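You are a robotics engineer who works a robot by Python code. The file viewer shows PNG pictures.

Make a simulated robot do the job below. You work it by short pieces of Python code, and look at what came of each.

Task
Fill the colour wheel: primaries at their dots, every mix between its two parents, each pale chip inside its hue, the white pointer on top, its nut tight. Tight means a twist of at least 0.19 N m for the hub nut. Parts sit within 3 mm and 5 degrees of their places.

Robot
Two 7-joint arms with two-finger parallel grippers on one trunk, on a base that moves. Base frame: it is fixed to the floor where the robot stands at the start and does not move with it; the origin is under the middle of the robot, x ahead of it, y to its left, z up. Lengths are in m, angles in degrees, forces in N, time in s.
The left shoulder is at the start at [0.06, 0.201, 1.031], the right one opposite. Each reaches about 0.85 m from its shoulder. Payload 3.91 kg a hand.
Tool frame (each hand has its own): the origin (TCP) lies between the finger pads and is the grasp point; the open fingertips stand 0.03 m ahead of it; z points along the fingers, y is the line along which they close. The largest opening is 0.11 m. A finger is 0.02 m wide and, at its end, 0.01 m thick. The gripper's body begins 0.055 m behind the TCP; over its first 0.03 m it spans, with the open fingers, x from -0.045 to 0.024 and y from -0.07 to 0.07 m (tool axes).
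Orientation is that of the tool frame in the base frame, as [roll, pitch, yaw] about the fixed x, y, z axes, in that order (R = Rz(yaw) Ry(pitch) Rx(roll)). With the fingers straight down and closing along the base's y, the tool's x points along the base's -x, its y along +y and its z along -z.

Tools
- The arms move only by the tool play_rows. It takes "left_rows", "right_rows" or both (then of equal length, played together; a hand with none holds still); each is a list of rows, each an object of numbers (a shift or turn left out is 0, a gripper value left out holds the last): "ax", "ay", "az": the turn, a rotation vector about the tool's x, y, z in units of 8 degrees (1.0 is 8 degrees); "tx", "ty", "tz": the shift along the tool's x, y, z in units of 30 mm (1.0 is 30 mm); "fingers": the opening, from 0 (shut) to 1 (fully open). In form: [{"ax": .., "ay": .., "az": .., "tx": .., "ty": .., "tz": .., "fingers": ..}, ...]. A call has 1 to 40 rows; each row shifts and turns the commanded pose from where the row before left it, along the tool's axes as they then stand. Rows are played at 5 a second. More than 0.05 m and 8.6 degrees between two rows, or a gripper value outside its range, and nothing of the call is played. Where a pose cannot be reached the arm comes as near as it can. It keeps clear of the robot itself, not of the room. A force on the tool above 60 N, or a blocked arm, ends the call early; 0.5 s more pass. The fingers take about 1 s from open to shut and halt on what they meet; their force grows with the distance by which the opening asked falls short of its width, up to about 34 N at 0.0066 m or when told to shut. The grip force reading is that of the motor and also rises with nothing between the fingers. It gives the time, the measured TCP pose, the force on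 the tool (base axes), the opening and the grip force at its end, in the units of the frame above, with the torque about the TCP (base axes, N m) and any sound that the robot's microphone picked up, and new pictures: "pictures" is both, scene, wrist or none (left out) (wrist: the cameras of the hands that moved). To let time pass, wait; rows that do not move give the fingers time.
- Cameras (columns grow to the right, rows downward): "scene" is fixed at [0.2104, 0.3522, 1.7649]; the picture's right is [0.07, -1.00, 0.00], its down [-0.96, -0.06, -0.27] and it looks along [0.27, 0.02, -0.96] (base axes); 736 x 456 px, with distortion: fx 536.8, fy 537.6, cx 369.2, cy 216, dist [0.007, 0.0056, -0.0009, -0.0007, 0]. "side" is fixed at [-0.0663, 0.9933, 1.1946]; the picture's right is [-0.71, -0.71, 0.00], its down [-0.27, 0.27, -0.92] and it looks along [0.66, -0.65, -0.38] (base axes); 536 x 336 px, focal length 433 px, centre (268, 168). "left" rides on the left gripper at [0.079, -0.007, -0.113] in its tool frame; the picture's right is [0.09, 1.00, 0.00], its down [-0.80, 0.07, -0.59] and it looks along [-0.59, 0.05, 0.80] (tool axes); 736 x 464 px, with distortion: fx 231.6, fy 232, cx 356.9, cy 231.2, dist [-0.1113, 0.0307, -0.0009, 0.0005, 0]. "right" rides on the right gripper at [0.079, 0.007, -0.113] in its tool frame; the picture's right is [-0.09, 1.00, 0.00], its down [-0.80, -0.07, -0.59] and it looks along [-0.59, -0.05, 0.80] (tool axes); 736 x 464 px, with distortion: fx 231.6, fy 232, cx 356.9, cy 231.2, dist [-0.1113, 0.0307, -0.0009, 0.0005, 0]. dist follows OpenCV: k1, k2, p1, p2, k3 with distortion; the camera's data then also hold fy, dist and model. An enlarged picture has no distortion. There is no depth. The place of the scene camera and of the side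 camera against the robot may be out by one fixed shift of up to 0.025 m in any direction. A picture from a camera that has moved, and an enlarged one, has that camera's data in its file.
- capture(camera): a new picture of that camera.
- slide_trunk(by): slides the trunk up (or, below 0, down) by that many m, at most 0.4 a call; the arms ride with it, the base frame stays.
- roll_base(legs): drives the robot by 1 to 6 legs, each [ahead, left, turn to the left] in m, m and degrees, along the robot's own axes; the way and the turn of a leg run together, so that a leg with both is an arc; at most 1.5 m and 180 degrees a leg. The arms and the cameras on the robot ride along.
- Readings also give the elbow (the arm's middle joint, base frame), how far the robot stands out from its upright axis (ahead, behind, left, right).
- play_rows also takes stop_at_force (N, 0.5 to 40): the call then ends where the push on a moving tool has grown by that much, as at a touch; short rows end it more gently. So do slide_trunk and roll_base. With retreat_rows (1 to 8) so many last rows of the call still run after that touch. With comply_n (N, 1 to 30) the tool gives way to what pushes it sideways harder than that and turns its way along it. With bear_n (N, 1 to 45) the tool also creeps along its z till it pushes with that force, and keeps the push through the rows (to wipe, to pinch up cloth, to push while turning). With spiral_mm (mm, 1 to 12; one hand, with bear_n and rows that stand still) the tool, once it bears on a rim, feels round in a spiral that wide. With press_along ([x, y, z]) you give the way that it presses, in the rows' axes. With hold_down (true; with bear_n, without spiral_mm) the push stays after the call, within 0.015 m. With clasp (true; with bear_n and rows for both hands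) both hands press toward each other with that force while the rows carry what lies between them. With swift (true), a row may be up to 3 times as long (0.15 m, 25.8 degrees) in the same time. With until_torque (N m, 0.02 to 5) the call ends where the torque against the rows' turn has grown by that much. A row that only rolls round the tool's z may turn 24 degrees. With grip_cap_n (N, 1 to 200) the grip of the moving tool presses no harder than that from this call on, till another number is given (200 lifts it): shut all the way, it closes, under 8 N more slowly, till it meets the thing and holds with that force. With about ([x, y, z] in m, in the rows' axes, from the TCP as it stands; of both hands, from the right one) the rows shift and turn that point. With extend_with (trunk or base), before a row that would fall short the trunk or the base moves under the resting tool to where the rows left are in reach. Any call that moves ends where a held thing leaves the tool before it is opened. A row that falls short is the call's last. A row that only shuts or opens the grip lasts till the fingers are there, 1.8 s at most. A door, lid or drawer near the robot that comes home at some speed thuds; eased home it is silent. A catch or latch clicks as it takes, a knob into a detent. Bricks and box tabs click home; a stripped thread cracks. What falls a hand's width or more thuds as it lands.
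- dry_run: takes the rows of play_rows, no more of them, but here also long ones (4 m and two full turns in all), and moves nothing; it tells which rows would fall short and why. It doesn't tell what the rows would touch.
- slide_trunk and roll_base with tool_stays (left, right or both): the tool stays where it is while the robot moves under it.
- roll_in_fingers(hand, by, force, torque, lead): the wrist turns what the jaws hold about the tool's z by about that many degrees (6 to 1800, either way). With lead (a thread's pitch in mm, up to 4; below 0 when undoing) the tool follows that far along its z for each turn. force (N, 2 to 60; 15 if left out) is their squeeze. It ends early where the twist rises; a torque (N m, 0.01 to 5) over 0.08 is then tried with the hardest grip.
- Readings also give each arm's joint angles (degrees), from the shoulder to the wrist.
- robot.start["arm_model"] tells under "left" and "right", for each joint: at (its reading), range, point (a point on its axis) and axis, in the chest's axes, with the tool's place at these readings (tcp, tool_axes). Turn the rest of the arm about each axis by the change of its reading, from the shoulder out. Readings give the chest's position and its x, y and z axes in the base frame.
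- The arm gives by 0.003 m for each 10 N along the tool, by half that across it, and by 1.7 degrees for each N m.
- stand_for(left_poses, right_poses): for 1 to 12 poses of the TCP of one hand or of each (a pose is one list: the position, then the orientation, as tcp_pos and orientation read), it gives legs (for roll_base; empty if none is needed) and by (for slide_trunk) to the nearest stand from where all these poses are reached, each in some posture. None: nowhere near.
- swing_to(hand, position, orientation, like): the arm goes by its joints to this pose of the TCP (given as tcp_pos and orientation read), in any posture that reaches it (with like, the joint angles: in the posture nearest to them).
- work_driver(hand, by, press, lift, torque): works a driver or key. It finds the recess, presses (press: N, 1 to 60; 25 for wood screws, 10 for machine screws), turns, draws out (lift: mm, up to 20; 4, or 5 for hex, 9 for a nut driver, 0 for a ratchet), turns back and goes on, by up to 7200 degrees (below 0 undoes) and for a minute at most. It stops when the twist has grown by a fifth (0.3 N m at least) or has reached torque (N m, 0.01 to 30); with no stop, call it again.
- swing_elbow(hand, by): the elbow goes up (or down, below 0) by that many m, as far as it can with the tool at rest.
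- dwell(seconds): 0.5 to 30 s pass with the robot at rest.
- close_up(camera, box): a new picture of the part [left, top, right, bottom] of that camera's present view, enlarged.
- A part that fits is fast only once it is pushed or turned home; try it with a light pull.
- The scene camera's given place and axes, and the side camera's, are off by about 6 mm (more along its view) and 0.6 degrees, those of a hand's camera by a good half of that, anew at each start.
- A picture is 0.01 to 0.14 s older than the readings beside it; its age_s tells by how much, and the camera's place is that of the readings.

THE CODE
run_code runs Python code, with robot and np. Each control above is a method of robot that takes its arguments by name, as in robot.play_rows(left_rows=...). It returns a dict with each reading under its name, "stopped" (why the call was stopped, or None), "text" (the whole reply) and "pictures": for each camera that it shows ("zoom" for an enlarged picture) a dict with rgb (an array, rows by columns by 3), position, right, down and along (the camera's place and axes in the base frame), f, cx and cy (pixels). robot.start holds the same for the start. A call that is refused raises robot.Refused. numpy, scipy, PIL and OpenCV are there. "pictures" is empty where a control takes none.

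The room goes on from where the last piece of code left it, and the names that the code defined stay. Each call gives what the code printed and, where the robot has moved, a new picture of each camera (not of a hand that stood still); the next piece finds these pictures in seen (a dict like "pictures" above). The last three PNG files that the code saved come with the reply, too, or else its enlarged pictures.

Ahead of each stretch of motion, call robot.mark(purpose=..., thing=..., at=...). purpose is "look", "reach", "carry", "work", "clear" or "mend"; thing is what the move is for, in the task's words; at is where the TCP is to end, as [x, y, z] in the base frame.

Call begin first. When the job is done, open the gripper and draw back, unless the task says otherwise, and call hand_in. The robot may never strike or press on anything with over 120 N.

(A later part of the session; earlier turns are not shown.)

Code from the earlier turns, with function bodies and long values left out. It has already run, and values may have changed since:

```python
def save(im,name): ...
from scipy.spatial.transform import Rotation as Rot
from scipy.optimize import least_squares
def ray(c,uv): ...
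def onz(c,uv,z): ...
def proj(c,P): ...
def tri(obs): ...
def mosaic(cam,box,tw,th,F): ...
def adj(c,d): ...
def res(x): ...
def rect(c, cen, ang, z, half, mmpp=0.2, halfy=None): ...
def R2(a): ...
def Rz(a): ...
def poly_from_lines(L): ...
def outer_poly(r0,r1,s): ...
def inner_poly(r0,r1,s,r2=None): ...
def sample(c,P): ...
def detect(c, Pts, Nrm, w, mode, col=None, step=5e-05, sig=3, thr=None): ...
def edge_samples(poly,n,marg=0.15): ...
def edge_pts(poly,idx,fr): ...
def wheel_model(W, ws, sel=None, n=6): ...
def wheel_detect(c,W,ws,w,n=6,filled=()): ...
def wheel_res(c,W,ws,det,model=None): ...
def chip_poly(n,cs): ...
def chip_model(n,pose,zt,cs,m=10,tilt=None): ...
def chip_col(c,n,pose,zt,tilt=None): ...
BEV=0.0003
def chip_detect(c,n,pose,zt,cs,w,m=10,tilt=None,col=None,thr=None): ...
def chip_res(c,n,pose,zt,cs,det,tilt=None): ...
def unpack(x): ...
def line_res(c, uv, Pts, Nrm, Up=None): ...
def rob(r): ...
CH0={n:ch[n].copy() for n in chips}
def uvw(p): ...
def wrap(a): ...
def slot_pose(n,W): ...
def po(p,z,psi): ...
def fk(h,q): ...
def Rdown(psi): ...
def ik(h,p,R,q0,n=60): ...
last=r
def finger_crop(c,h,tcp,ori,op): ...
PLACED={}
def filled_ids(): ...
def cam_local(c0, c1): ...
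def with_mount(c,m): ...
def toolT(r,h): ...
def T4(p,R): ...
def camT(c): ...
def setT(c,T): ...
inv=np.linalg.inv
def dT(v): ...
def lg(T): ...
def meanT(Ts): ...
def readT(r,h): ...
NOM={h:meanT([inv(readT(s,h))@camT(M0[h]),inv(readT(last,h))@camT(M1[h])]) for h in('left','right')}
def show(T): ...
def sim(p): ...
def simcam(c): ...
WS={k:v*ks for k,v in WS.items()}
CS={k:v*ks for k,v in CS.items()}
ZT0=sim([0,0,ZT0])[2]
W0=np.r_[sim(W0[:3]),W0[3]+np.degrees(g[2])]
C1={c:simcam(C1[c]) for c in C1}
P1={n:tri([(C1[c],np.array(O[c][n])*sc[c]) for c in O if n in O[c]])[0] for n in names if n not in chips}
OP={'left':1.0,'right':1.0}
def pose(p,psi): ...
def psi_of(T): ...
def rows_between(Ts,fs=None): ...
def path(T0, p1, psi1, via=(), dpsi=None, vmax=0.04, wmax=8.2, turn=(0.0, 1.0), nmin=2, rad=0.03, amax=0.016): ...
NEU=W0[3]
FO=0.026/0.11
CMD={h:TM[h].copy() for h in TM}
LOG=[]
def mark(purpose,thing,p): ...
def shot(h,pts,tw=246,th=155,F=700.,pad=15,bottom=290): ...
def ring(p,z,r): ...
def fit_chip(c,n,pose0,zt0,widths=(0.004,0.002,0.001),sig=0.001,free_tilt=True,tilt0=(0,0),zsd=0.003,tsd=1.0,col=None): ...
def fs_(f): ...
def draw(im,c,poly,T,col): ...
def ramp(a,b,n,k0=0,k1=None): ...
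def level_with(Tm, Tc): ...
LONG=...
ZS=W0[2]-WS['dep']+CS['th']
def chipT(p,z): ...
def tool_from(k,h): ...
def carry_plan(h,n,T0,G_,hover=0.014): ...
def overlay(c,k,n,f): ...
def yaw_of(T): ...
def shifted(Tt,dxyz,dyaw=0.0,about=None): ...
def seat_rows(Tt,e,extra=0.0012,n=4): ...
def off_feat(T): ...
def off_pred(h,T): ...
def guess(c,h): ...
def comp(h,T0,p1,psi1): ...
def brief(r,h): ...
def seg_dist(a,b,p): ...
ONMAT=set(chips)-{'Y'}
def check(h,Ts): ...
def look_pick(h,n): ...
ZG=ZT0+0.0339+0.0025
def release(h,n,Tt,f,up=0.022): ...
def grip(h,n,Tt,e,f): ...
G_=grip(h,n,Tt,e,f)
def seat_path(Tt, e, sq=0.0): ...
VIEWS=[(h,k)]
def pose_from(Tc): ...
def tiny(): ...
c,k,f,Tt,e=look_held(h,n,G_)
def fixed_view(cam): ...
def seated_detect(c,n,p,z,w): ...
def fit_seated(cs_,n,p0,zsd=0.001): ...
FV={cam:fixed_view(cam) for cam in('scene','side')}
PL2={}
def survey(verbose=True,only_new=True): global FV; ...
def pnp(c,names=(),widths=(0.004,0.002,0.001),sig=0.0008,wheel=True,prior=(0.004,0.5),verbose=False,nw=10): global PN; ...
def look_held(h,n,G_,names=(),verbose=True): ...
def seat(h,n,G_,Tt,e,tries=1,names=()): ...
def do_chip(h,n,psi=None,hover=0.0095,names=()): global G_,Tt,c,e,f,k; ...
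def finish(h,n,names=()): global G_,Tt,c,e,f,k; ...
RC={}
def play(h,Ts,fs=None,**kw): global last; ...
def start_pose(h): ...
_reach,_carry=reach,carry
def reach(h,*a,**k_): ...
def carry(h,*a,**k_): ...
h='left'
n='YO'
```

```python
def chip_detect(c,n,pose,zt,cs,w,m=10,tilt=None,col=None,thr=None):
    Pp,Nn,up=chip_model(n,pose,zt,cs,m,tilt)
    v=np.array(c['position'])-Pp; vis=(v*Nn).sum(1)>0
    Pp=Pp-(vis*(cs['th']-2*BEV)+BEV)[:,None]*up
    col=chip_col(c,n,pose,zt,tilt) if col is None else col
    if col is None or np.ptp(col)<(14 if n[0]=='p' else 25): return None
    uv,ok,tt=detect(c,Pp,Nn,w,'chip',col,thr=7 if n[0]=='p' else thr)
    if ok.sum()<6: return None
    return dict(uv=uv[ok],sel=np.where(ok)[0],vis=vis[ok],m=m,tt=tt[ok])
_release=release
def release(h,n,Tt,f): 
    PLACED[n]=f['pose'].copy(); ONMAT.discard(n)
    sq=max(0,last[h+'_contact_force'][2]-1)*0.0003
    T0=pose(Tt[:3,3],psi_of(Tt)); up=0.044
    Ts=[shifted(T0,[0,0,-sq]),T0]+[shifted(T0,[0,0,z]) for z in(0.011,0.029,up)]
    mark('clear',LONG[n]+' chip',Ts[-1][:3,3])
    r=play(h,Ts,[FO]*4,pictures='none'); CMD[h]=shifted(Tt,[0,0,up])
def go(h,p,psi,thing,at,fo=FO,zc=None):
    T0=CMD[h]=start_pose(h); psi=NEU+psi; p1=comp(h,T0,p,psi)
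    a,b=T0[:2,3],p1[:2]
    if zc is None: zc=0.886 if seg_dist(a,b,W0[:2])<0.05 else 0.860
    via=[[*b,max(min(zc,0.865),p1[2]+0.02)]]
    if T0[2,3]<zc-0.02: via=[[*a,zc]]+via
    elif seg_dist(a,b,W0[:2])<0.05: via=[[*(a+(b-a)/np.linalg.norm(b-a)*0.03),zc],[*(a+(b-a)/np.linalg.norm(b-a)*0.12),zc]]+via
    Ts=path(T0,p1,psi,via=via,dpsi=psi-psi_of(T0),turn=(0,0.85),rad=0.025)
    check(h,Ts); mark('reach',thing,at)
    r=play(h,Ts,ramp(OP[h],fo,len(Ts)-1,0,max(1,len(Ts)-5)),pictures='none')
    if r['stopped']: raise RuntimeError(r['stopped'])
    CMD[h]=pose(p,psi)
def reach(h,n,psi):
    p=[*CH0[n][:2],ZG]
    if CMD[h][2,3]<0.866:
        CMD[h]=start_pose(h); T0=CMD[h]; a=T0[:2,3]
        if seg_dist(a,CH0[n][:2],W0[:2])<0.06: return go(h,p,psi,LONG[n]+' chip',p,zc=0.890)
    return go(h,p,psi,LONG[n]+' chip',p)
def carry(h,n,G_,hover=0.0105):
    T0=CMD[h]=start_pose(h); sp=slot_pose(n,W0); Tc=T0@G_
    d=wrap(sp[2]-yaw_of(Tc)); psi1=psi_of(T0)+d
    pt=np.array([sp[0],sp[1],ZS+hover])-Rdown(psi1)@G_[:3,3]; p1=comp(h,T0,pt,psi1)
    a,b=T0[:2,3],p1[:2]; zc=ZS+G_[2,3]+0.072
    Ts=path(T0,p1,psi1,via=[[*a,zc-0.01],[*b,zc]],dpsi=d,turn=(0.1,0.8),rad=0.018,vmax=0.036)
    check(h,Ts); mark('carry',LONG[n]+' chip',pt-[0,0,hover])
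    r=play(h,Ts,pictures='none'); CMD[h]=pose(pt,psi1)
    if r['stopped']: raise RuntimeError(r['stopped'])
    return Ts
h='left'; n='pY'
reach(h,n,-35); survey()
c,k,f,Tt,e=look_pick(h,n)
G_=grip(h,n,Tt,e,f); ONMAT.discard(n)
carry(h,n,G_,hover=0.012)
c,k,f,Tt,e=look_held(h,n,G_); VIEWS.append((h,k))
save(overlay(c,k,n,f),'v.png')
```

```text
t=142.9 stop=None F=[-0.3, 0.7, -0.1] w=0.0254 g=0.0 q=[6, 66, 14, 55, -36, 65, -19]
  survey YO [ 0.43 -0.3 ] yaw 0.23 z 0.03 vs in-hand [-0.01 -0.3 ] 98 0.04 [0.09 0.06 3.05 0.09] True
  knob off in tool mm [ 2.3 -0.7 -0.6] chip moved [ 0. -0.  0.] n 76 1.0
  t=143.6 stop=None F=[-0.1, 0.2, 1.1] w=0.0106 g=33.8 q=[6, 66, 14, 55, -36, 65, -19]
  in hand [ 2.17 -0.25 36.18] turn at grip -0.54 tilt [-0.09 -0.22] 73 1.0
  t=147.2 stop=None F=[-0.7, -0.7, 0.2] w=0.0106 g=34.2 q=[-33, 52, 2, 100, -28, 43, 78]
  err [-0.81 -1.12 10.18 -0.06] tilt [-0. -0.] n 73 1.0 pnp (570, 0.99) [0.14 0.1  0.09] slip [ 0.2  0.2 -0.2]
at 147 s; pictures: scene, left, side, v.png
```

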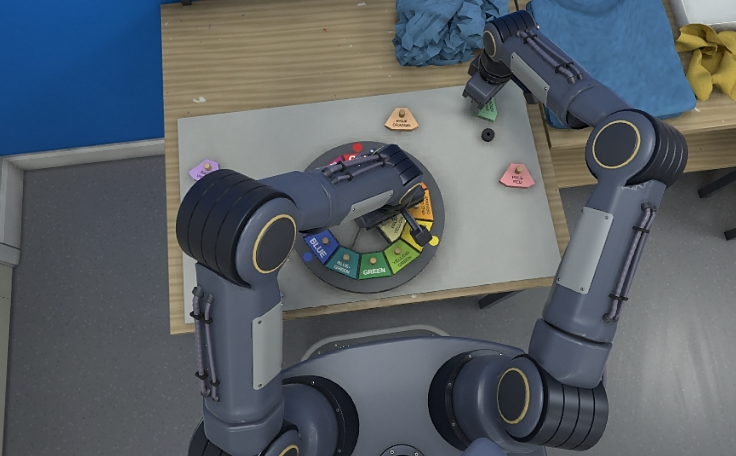

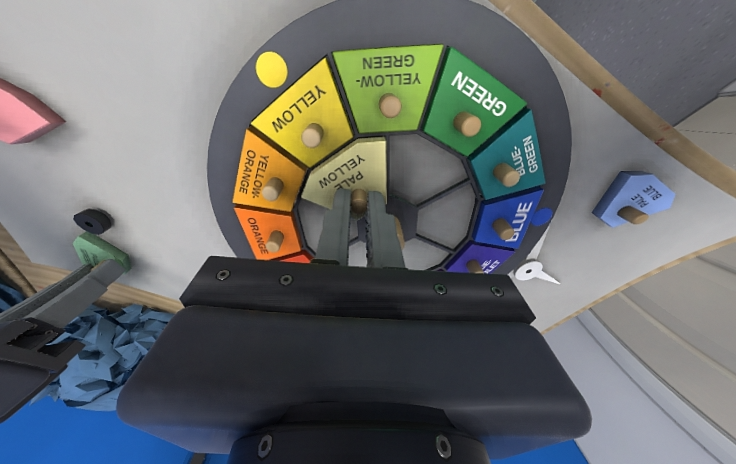

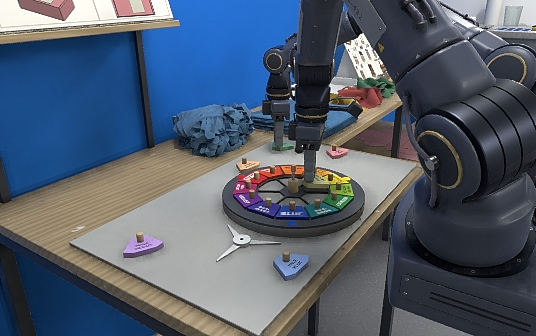

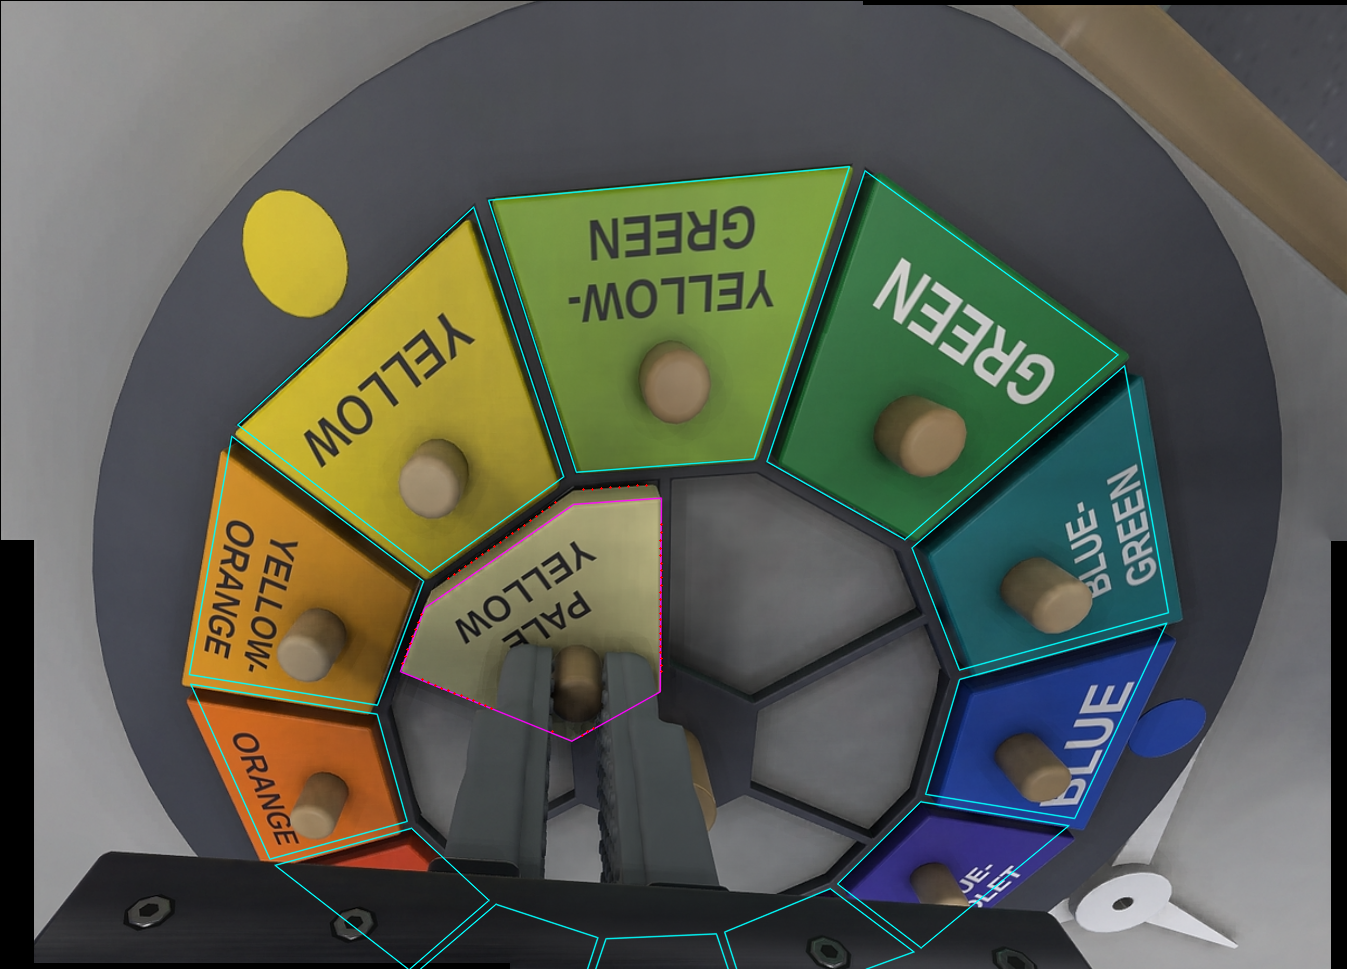

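```python
finish(h,n)
n='pV'; do_chip(h,n,45,hover=0.0115)
```

```text
t=148.0 stop=None F=[0.7, 0.7, -0.2] w=0.0106 g=34.0 q=[-33, 52, 2, 100, -28, 42, 78]
  err [-0.    0.04  5.91 -0.15] tilt [-0.1 -0.1] n 73 1.0 pnp (558, 1.0) [0.13 0.1  0.08] slip [ 0.2  0.2 -0.3]
  t=149.1 stop=None F=[-0.7, 1.6, 2.6] w=0.0106 g=34.1 q=[-33, 53, 2, 100, -28, 41, 78]
  err [ 0.23  0.6  -0.9   0.07] tilt [-0.1 -0.1] n 68 1.0 pnp (541, 1.0) [0.13 0.1  0.08] slip [ 0.   0.1 -0.3]
  t=150.8 stop=None F=[0.3, 0.4, -0.6] w=0.0267 g=0.0 q=[-34, 48, 3, 100, -26, 47, 77]
== pV
  t=153.6 stop=None F=[-0.6, 0.1, 0.1] w=0.0267 g=0.2 q=[8, 51, -4, 78, -22, 50, 48]
  survey pY [-0.19  0.32] yaw 0.58 z 0.03 vs in-hand [-0.41 -0.28] 73 0.03 [0.08 0.07 3.8  0.12] True
  knob off in tool mm [ 0.3 -0.1 -2.7] chip moved [-0. -0.  0.] n 68 0.97
  t=154.4 stop=None F=[0.6, 0.4, 0.6] w=0.0106 g=34.1 q=[8, 51, -4, 78, -22, 50, 48]
  in hand [ 0.27  0.16 33.91] turn at grip -0.13 tilt [-0.22 -0.2 ] 66 1.0
  t=158.1 stop=None F=[-0.4, -0.7, -0.1] w=0.0106 g=33.9 q=[-13, 50, 14, 100, -42, 48, 9]
  err [ 1.23 -1.97 13.87  0.33] tilt [-0.  0.] n 66 1.0 pnp (597, 1.0) [0.13 0.1  0.07] slip [ 0.1 -0.  -0.1]
  t=158.9 stop=None F=[0.2, -0.6, 0.6] w=0.0106 g=34.5 q=[-12, 51, 15, 100, -44, 47, 9]
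  err [-0.22  0.85  5.08 -0.16] tilt [-0.1  0. ] n 65 1.0 pnp (588, 1.0) [0.12 0.09 0.07] slip [ 0.1 -0.  -0.1]
  t=160.0 stop=None F=[-2.7, 1.1, 5.1] w=0.0106 g=34.1 q=[-12, 51, 15, 100, -44, 47, 10]
  err [ 0.21 -0.08  0.21 -0.3 ] tilt [-0.  0.] n 43 1.0 pnp (579, 0.99) [0.11 0.09 0.06] slip [ 0. -0. -0.]
  t=161.2 stop=None F=[0.1, -0.3, 0.3] w=0.0265 g=0.1 q=[-12, 46, 17, 100, -40, 52, 8]
at 161 s; pictures: scene, left, side, v.png
```

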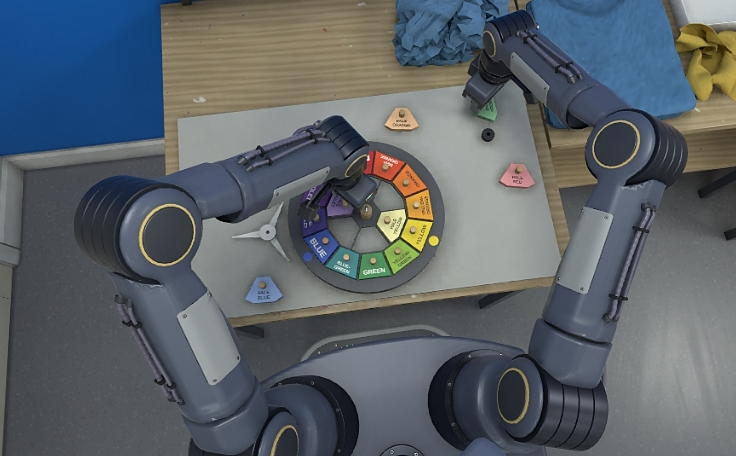

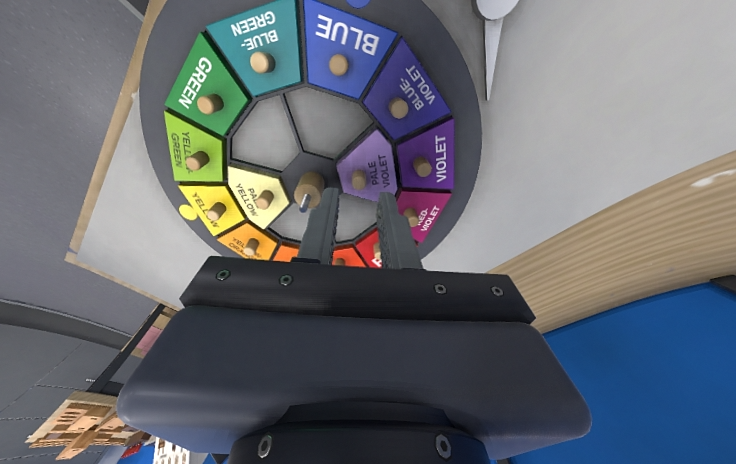

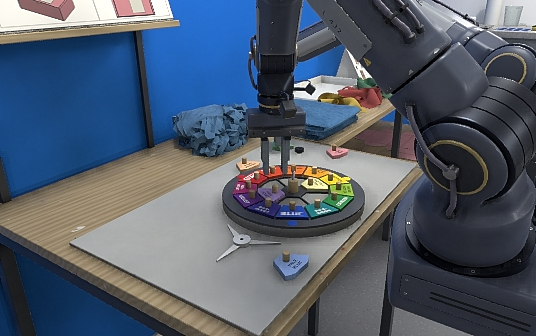

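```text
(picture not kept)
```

```python
n='pBl'; do_chip(h,n,10,hover=0.0115)
pp=P1['ph']
a=rect(C1['left'],pp,0,0.7727,0.03,0.1); b=rect(C1['scene'],pp,0,0.7727,0.03,0.1)
zs=robot.close_up(camera='side',box=[205,218,295,274])['pictures']['zoom']
cn=shot('right',ring(P1['nut'],0.775,0.018),tw=122,th=77,F=1400.,pad=5); kn=guess(cn,'right')
save(np.hstack([a,b]),'v.png'); save(255*(cn['rgb']/255.)**0.6,'v2.png')
```

```text
== pBl
  t=163.5 stop=None F=[0.7, -0.3, 1.9] w=0.0265 g=0.4 q=[-8, 32, -11, 135, -49, 19, 55]
  survey pV [ 0.31 -0.18] yaw -0.23 z 0.12 vs in-hand [ 0.1 -0.1] 62 0.04 [0.15 0.06 3.4  0.33] True
  knob off in tool mm [-0.4 -2.7 -2.6] chip moved [0.  0.1 0.3] n 70 1.0
  t=164.3 stop=None F=[1.2, -0.3, 0.4] w=0.0105 g=34.3 q=[-8, 32, -10, 135, -48, 20, 55]
  in hand [ 0.13 -0.06 36.17] turn at grip -0.12 tilt [-0.12 -0.16] 76 1.0
  t=166.9 stop=None F=[-0.5, -0.1, 0.2] w=0.0105 g=34.0 q=[-15, 46, 14, 109, -43, 44, 14]
  err [-0.81 -2.39 12.05 -0.28] tilt [-0. -0.] n 76 1.0 pnp (541, 0.99) [0.13 0.14 0.09] slip [ 0. -0. -0.]
  t=167.6 stop=None F=[0.5, -0.3, -0.9] w=0.0105 g=33.7 q=[-15, 47, 14, 109, -44, 43, 14]
  err [ 0.3  -0.64  6.74 -0.21] tilt [-0.1 -0. ] n 76 1.0 pnp (545, 0.99) [0.13 0.12 0.09] slip [-0. -0.  0.]
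  t=168.7 stop=None F=[-0.4, 0.4, 3.1] w=0.0105 g=33.8 q=[-15, 48, 13, 109, -44, 42, 15]
  err [ 0.51 -0.25 -0.04  0.23] tilt [-0. -0.] n 68 1.0 pnp (502, 1.0) [0.13 0.13 0.09] slip [ 0.1 -0.  -0. ]
  t=170.6 stop=None F=[-0.1, 0.1, 0.8] w=0.0254 g=0.0 q=[-15, 42, 16, 108, -40, 48, 12]
at 171 s; pictures: scene, left, side, v.png, v2.png
```

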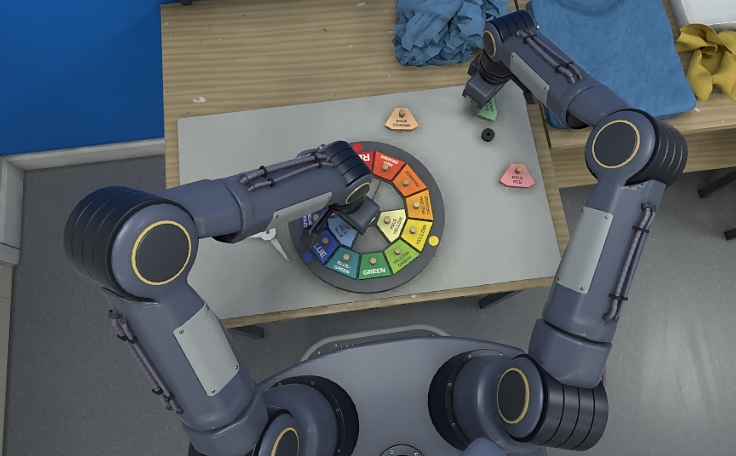

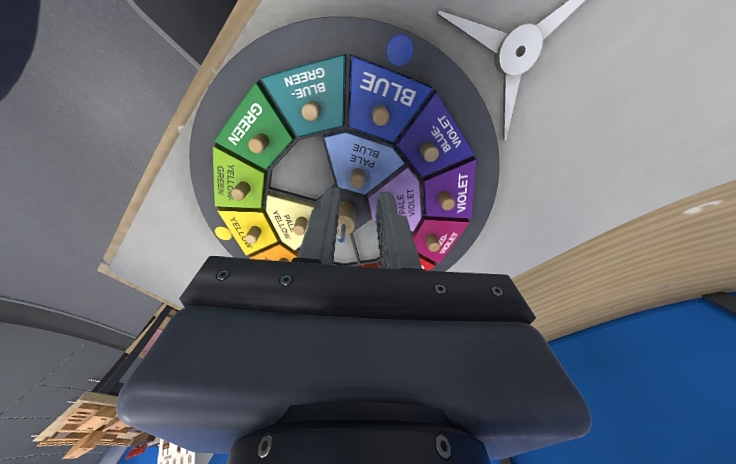

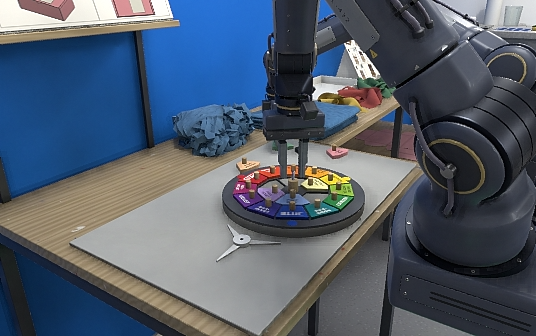

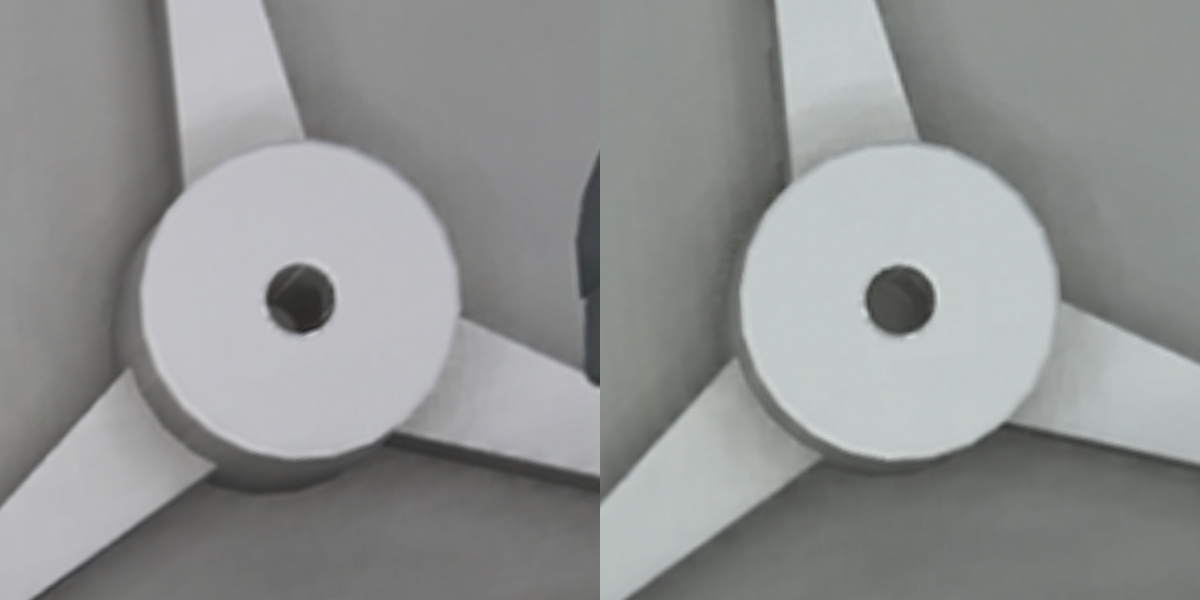

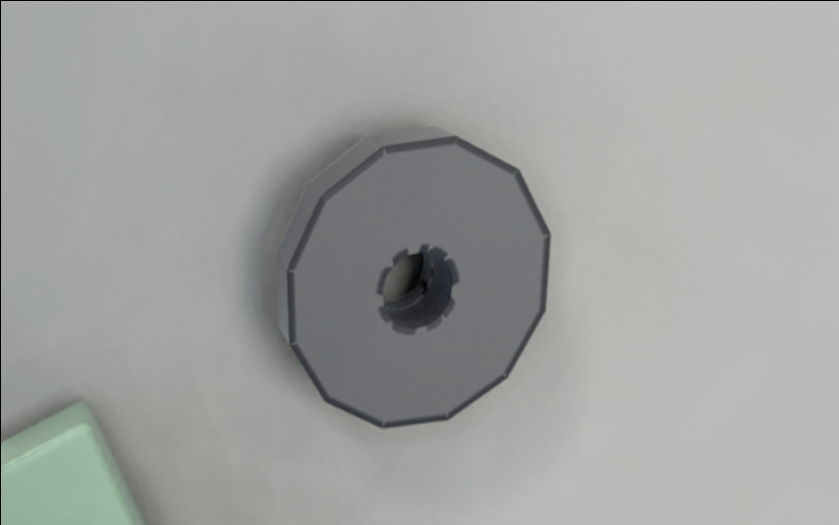

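```python
ZPG=0.7678+0.0339
go('left',[*P1['ph'][:2],ZPG+0.012],-30,'white pointer',[*P1['ph'][:2],ZPG],fo=0.046/0.11)
h='right'; n='pG'; do_chip(h,n,hover=0.0115)
```

```text
t=172.3 stop=None F=[0.3, 0.3, 1.3] w=0.0456 g=0.1 q=[4, 40, 6, 114, -44, 35, 9]
== pG
  survey pBl [ 0.36 -0.06] yaw 0.09 z 0.18 vs in-hand [-0.15  0.19] 91 0.07 [0.1  0.07 4.27 0.08] True
  knob off in tool mm [0.8 0.9 1.5] chip moved [ 0.   0.  -0.1] n 72 0.99
  t=173.1 stop=None F=[-0.3, 0.3, 0.2] w=0.0103 g=33.6 q=[16, 61, 19, 61, -42, 64, -26]
  in hand [ 0.67 -0.27 37.69] turn at grip -0.33 tilt [-0.21  0.14] 66 1.0
  t=176.7 stop=None F=[0.3, 0.1, -0.6] w=0.0103 g=33.9 q=[-29, 46, 2, 111, -32, 38, 110]
  err [-1.   -1.85 10.25 -0.01] tilt [-0.  0.] n 50 1.0 pnp (622, 1.0) [0.13 0.15 0.09] slip [ 0.1 -0.1 -0. ]
  t=178.0 stop=None F=[1.2, -0.4, -0.1] w=0.0103 g=33.7 q=[-29, 46, 2, 111, -32, 38, 110]
  err [-0.94 -0.13  5.93  0.31] tilt [0.1 0. ] n 47 0.94 pnp (612, 1.0) [0.13 0.15 0.09] slip [-0.1 -0.2  0.1]
  t=179.9 stop=touch in row 5  F=[0.2, 0.7, 0.9] w=0.0103 g=34.2 q=[-29, 47, 2, 110, -32, 37, 110]
  err [0.13 0.47 0.12 0.06] tilt [0. 0.] n 48 0.9 pnp (605, 1.0) [0.12 0.14 0.08] slip [-1.8 -0.6  0.1]
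  t=181.6 stop=None F=[-0.4, 0.0, 0.3] w=0.0266 g=0.0 q=[-30, 41, 4, 110, -29, 44, 108]
at 182 s; pictures: scene, right, left, side, v.png
```

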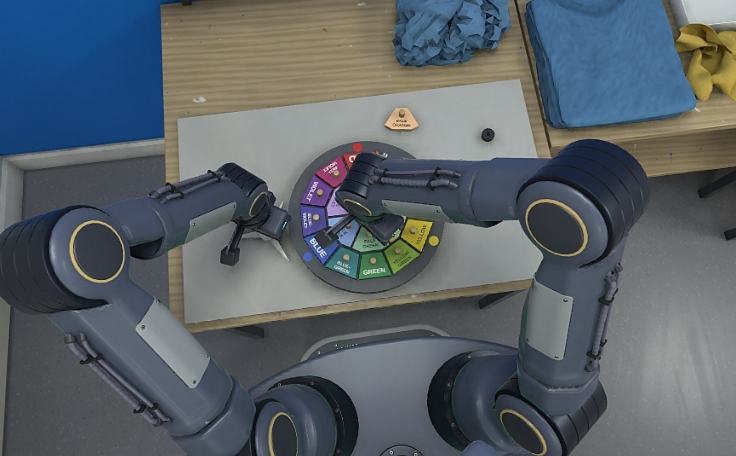

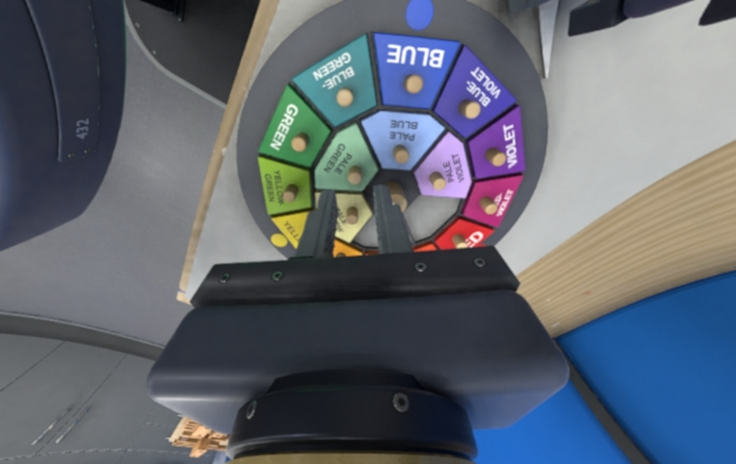

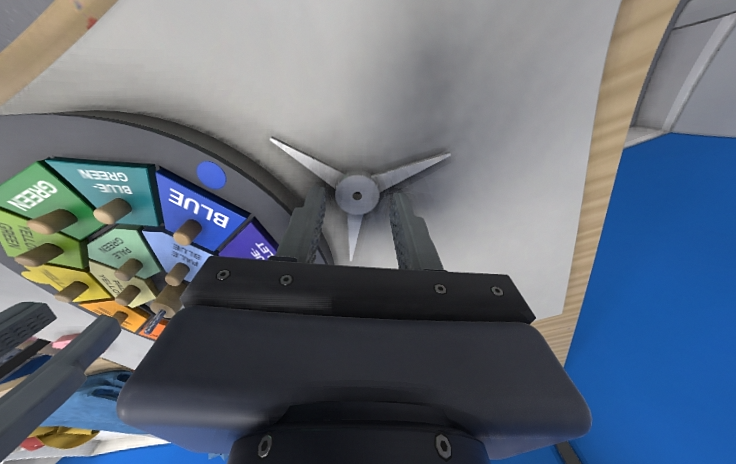

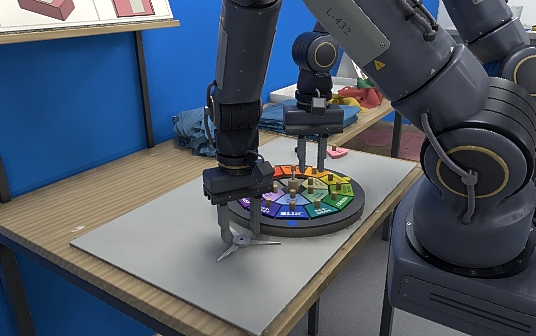

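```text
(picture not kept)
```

```python
h='right'
n='pO'; do_chip(h,n,-45,hover=0.0115)
n='pR'; do_chip(h,n,122,hover=0.0115)
```

```text
== pO
  t=184.0 stop=None F=[-0.7, 0.2, 0.3] w=0.0266 g=0.2 q=[-6, 67, 4, 58, -28, 61, 69]
  survey pG [0.3  0.08] yaw -0.13 z 0.12 vs in-hand [ 0.17 -0.39] 90 0.05 [0.08 0.08 3.7  0.1 ] True
  knob off in tool mm [ 0.6 -0.1  0.6] chip moved [-0.  -0.1 -0.2] n 72 0.99
  t=184.7 stop=None F=[-0.2, -0.1, -0.2] w=0.0104 g=33.8 q=[-6, 67, 4, 58, -28, 61, 69]
  in hand [ 0.16 -0.37 37.23] turn at grip -0.61 tilt [-0.22  0.17] 71 0.99
  t=189.7 stop=None F=[0.9, -0.3, -0.3] w=0.0104 g=34.0 q=[-1, 51, 28, 102, -53, 53, -21]
  err [-0.13 -0.05  9.35  0.33] tilt [ 0.  -0.2] n 71 0.99 pnp (573, 1.0) [0.13 0.17 0.1 ] slip [ 0.4  0.2 -0.3]
  t=190.8 stop=None F=[-0.4, 1.4, 0.7] w=0.0104 g=34.0 q=[-1, 52, 27, 102, -54, 52, -20]
  err [ 0.21 -0.12 -0.26 -0.76] tilt [-0.   0.1] n 70 0.97 pnp (551, 1.0) [0.12 0.17 0.1 ] slip [-0.4  0.1  0.1]
  t=192.5 stop=None F=[0.2, 0.2, 0.0] w=0.0263 g=0.0 q=[-2, 48, 30, 101, -49, 58, -23]
== pR
  t=195.6 stop=None F=[0.3, -0.3, 0.7] w=0.0263 g=0.0 q=[39, 44, 33, 100, -58, 52, -94]
  survey pO [ 0.01 -0.43] yaw -0.05 z -0.06 vs in-hand [-0.21 -0.32] 57 0.02 [0.34 0.06 3.44 0.92] True
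  knob off in tool mm [ 2.3  1.5 -0.5] chip moved [ 0. -0.  0.] n 59 0.98
  t=196.7 stop=None F=[-1.6, 0.4, 0.3] w=0.0107 g=34.0 q=[39, 44, 33, 100, -58, 52, -95]
  in hand [-3.09  1.51 41.57] turn at grip 1.29 tilt [0.71 0.55] 60 0.95
  t=202.8 stop=None F=[-0.2, -1.0, -0.4] w=0.0107 g=34.1 q=[-21, 52, 6, 95, -32, 47, 97]
  err [-0.28 -2.76  7.06 -1.64] tilt [-0.  0.] n 30 0.97 pnp (630, 1.0) [0.14 0.12 0.06] slip [ 0.6 -0.4 -0. ]
  t=204.3 stop=None F=[-0.4, 0.3, -1.0] w=0.0107 g=33.3 q=[-21, 52, 6, 94, -32, 47, 96]
  err [ 0.19 -1.05  5.9   0.16] tilt [-0. -0.] n 33 0.94 pnp (606, 1.0) [0.14 0.12 0.06] slip [ 0.6 -0.5 -0. ]
  t=205.6 stop=None F=[0.1, -0.4, 2.7] w=0.0107 g=34.8 q=[-21, 53, 6, 94, -32, 47, 96]
  err [ 1.02  0.76 -0.66  0.18] tilt [0. 0.] n 24 0.96 pnp (613, 0.98) [0.13 0.12 0.06] slip [3.3 0.2 0. ]
  t=207.3 stop=None F=[0.7, 0.5, 0.3] w=0.0258 g=0.1 q=[-22, 48, 7, 94, -30, 52, 94]
at 207 s; pictures: scene, right, side, v.png
```

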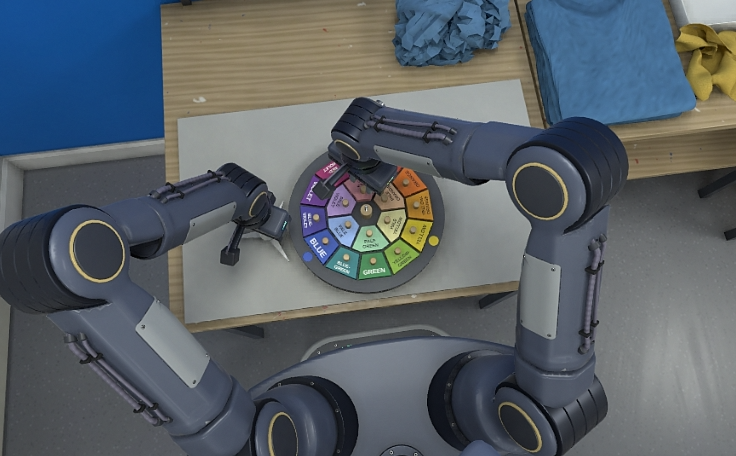

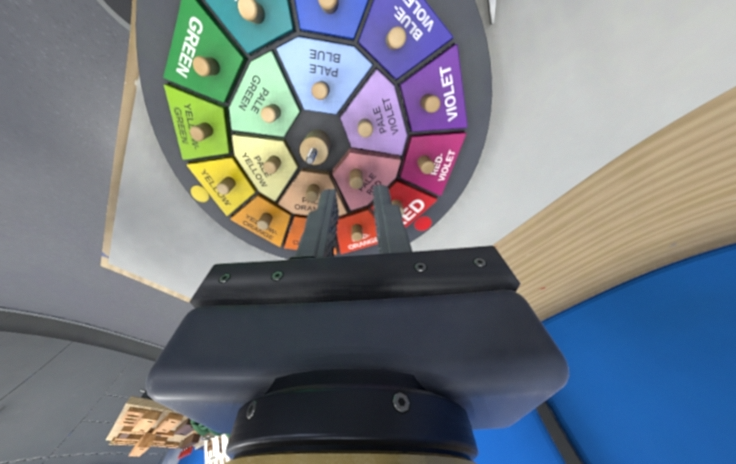

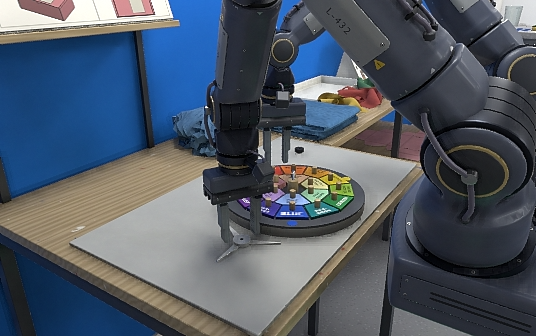

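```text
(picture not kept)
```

```python
c=shot('right',ring(W0,W0[2],0.15)); k,cov=pnp(guess(c,'right'),prior=(0.003,0.25),verbose=True); Tt=tool_from(k,'right'); print(show(Tt))
sp=slot_pose('pR',W0)
z=shot('right',ring(sp,ZS,0.04),tw=122,th=77,F=1400.,pad=3); kz=setT(z,camT(k))
im=(255*(z['rgb']/255.)**0.7).astype(np.uint8); draw(im,kz,chip_poly('pR',CS),chipT(sp,ZS),(0,255,0)); save(im,'v.png')
zs=robot.close_up(camera='side',box=[245,150,315,194])['pictures']['zoom']; save(255*(zs['rgb']/255.)**0.7,'v2.png')
zc_=robot.close_up(camera='scene',box=[305,150,428,226])['pictures']['zoom']; save(255*(zc_['rgb']/255.)**0.7,'v3.png')
```

```text
pnp n 705 med mrad 0.26 inl 0.98 d [-0.6099 -1.5682 -0.186 ] [0.0041 0.0137 0.1034] sd [0.1759 0.163  0.0763]
p=[0.5195 0.3881 0.8798] psi=-33.91 tilt=[0.44 0.39]
at 207 s; pictures: v.png, v2.png, v3.png
```

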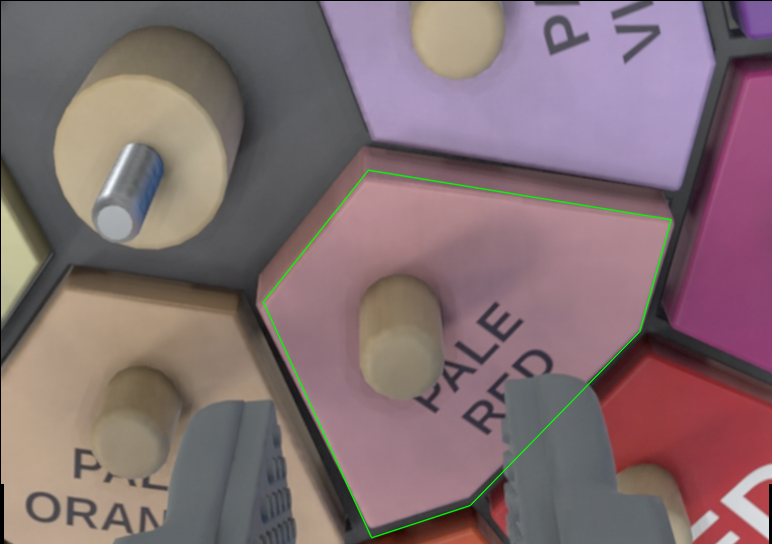

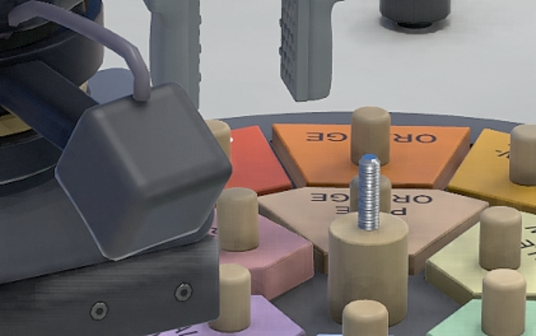

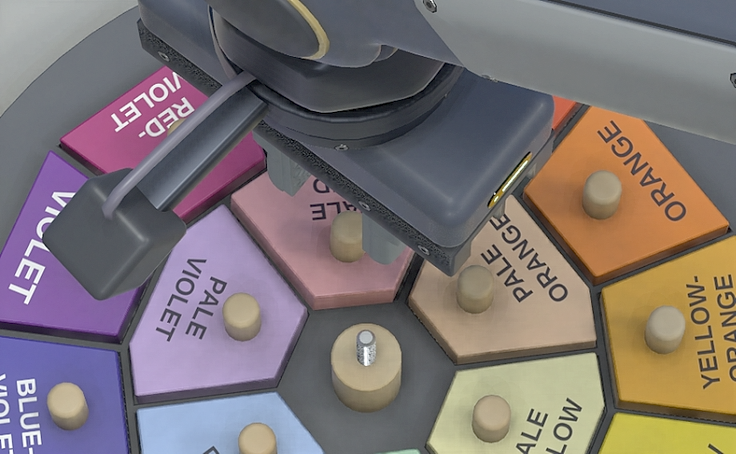

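```python
ks_=setT(zc_,camT(C1['scene'])); kd=setT(zs,camT(C1['side']))
print('bottom corners on rib top',onz(kz,[(364,148),(258,275),(668,198)],W0[2])[:,:2], onz(ks_,[(316,309),(392,303)],W0[2])[:,:2])
print('slot corners',(chip_poly('pR',CS)@R2(sp[2]).T+sp[:2]))
def fit_multi(cs_,n,p0,z0,widths=(0.0015,0.001),zsd=0.002):
    x0=np.r_[p0[0],p0[1],np.radians(p0[2]),z0,0,0]; x=x0.copy()
    for w in widths:
        P_=lambda x:[x[0],x[1],np.degrees(x[2])]
        dets=[(c,chip_detect(c,n,P_(x),x[3],CS,w,m=20,tilt=x[4:])) for c in cs_]; dets=[d for d in dets if d[1] is not None]
        g=lambda x:np.concatenate([chip_res(c,n,P_(x),x[3],CS,d,tilt=x[4:])*np.linalg.norm(c['position']-np.r_[x0[:2],ZS]) for c,d in dets])
        so=least_squares(lambda x:np.r_[0.5*rob(g(x)/0.0002),(x-x0)/[0.002,0.002,0.05,zsd,0.03,0.03]],x,x_scale=0.001); x=so.x
    print([len(d['sel']) for c,d in dets],np.median(np.abs(g(x)))*1000,np.mean(np.abs(g(x))<0.0004))
    return x
x=fit_multi([kz,ks_,kd],'pR',sp+[-0.0015,0.0015,0],ZS+0.0044)
print((x[:2]-sp[:2])*1000,np.degrees(x[2])-sp[2],(x[3]-ZS)*1000,np.degrees(x[4:]))
Tp=T4([x[0],x[1],x[3]],Rot.from_rotvec([x[4],x[5],0]).as_matrix()@Rz(np.degrees(x[2])))
ims=[]
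for cc_ in(kz,ks_):
    im=(255*(cc_['rgb']/255.)**0.7).astype(np.uint8); draw(im,cc_,chip_poly('pR',CS),Tp,(0,255,0)); draw(im,cc_,chip_poly('pR',CS),Tp@T4([0,0,-CS['th']],np.eye(3)),(255,255,0)); ims.append(im)
save(ims[0],'v.png'); save(ims[1],'v2.png')
```

```text
bottom corners on rib top [[0.5028 0.3964]
 [0.5072 0.3714]
 [0.5371 0.4268]] [[0.5032 0.3963]
 [0.507  0.372 ]]
slot corners [[0.5571 0.3737]
 [0.5492 0.4126]
 [0.5375 0.4258]
 [0.5041 0.3961]
 [0.5092 0.3712]
 [0.5516 0.357 ]]
[80, 50, 17] 0.05267487278296677 0.9795918367346939
[-1.4021  0.5957] 0.19745734545931448 4.590557135516371 [2.504  4.9858]
at 207 s; pictures: v.png, v2.png
```

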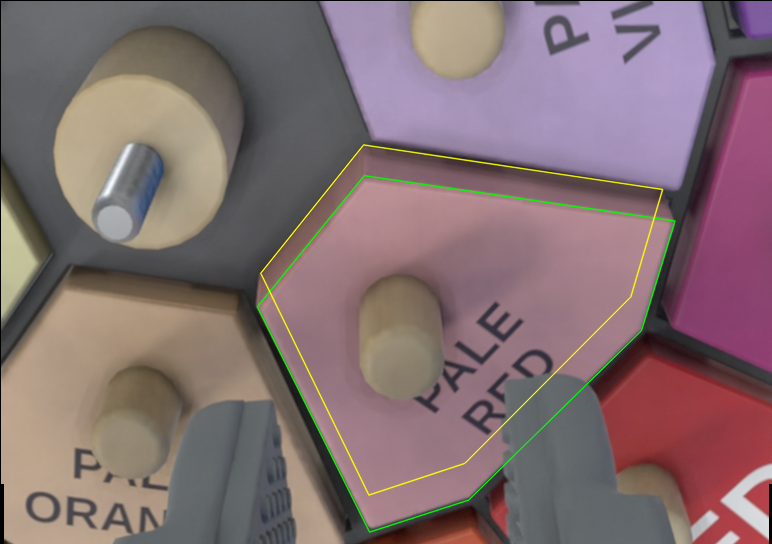

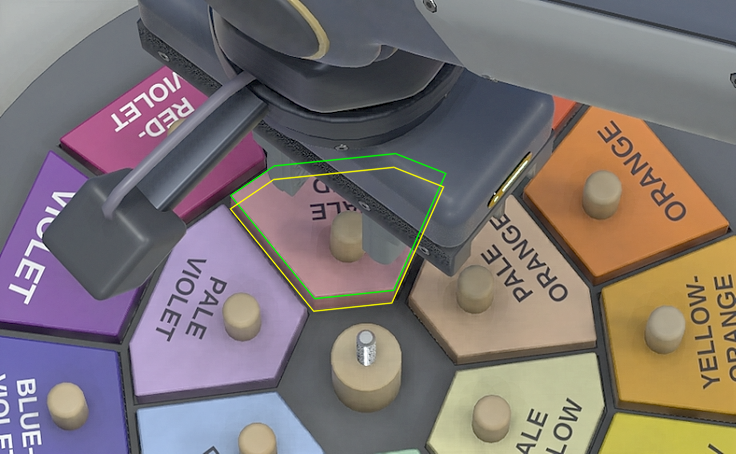

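```python
h='right'; n='pR'
CMD[h]=Tt.copy(); T0=start_pose(h); print(show(T0))
pk=np.array([sp[0]-0.0002,sp[1]-0.0001,ZS+0.0410])
Ts=path(T0,pk,psi_of(T0),via=[[pk[0],pk[1],0.862]],vmax=0.018,rad=0.008)
mark('mend','pale red chip',pk)
r=play(h,Ts,pictures='none')
c=shot('right',ring(W0,W0[2],0.15)); k,cov=pnp(guess(c,'right'),prior=(0.003,0.25),verbose=True); Tt=tool_from(k,'right'); print(show(Tt),(Tt[:3,3]-pk)*1000)
z=robot.close_up(camera=h,box=[292,150,414,227])['pictures']['zoom']; save(255*(z['rgb']/255.)**0.6,'v.png')
x2=fit_multi([setT(z,camT(k))],'pR',[x[0],x[1],np.degrees(x[2])],x[3]-0.001,zsd=0.001); print((x2[:2]-sp[:2])*1000,np.degrees(x2[2])-sp[2],(x2[3]-ZS)*1000,np.degrees(x2[4:]))
```

```text
p=[0.5195 0.3881 0.8798] psi=-33.91 tilt=[0.05 0.16]
  t=208.4 stop=None F=[0.6, -0.1, -0.1] w=0.0258 g=0.0 q=[-21, 53, 5, 93, -32, 46, 95]
pnp n 575 med mrad 0.29 inl 0.99 d [0.1343 0.2623 0.3721] [0.0033 0.0295 0.0409] sd [0.1445 0.1191 0.0618]
p=[0.5244 0.3869 0.836 ] psi=-33.96 tilt=[0.22 0.23] [1.5681 0.0004 0.1871]
[52] 0.09554847572784803 0.8846153846153846
[-1.2695  0.6128] -0.3475104303490646 2.983516962714816 [2.0592 2.7862]
at 208 s; pictures: scene, right, side, v.png
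```

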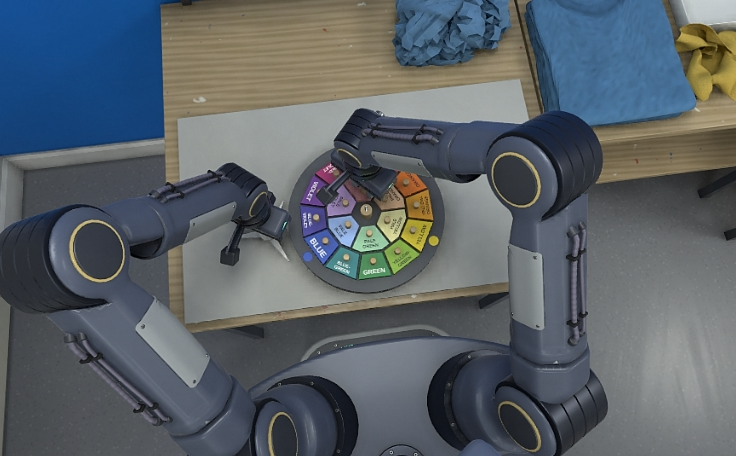

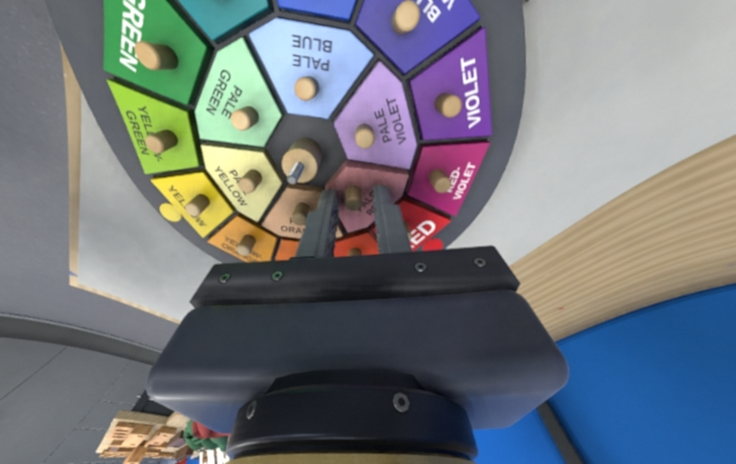

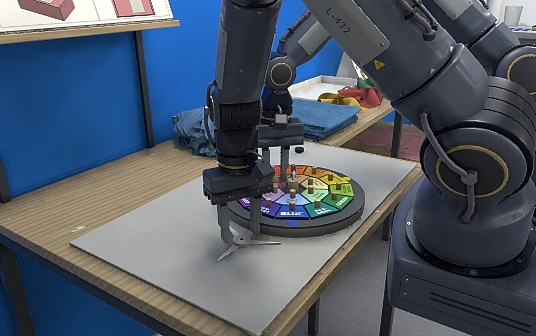

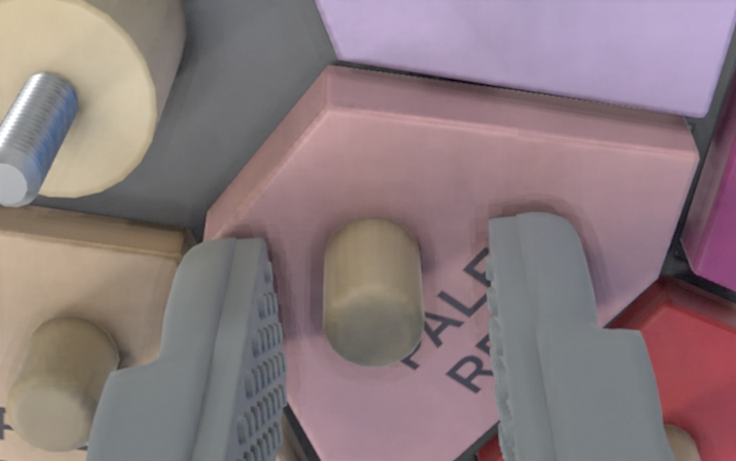

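```python
def tl(T,x=0,y=0,z=0): return T@T4(np.array([x,y,z])/1000,np.eye(3))
T1=tl(Tt,y=-0.9)
r=play(h,[Tt,T1,T1],[FO,0.0],pictures='none')
r=play(h,[T1,tl(T1,x=-1.1),tl(T1,x=-1.9,z=0.3),tl(T1,x=-2.0,z=1.8),tl(T1,x=-2.0,z=3.6)],stop_at_force=9,pictures='none')
c=shot('right',ring(W0,W0[2],0.15)); k,cov=pnp(guess(c,'right'),prior=(0.003,0.25),verbose=True); Tt=tool_from(k,'right'); print(show(Tt),(Tt[:3,3]-pk)*1000)
z=robot.close_up(camera=h,box=[292,150,414,227])['pictures']['zoom']; kz=setT(z,camT(k))
im=(255*(z['rgb']/255.)**0.6).astype(np.uint8); draw(im,kz,chip_poly('pR',CS),chipT(sp,ZS),(0,255,0)); save(im,'v.png')
zs=robot.close_up(camera='side',box=[245,150,315,194])['pictures']['zoom']; kd=setT(zs,camT(C1['side']))
im=(255*(zs['rgb']/255.)**0.7).astype(np.uint8); draw(im,kd,chip_poly('pR',CS),chipT(sp,ZS),(0,255,0)); save(im,'v2.png')
```

```text
t=209.3 stop=None F=[0.6, -0.4, -0.5] w=0.0108 g=34.2 q=[-21, 53, 5, 94, -32, 46, 95]
  t=210.4 stop=None F=[-0.7, 0.4, 6.2] w=0.0108 g=33.9 q=[-20, 53, 6, 94, -33, 47, 96]
pnp n 567 med mrad 0.25 inl 0.99 d [-0.8415  0.3172  0.5853] [ 0.1249 -0.084   0.0525] sd [0.1435 0.1196 0.0607]
p=[0.5244 0.3855 0.8355] psi=-33.97 tilt=[0.33 0.15] [ 1.5068 -1.4082 -0.3141]
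at 210 s; pictures: scene, right, side, v.png, v2.png
```

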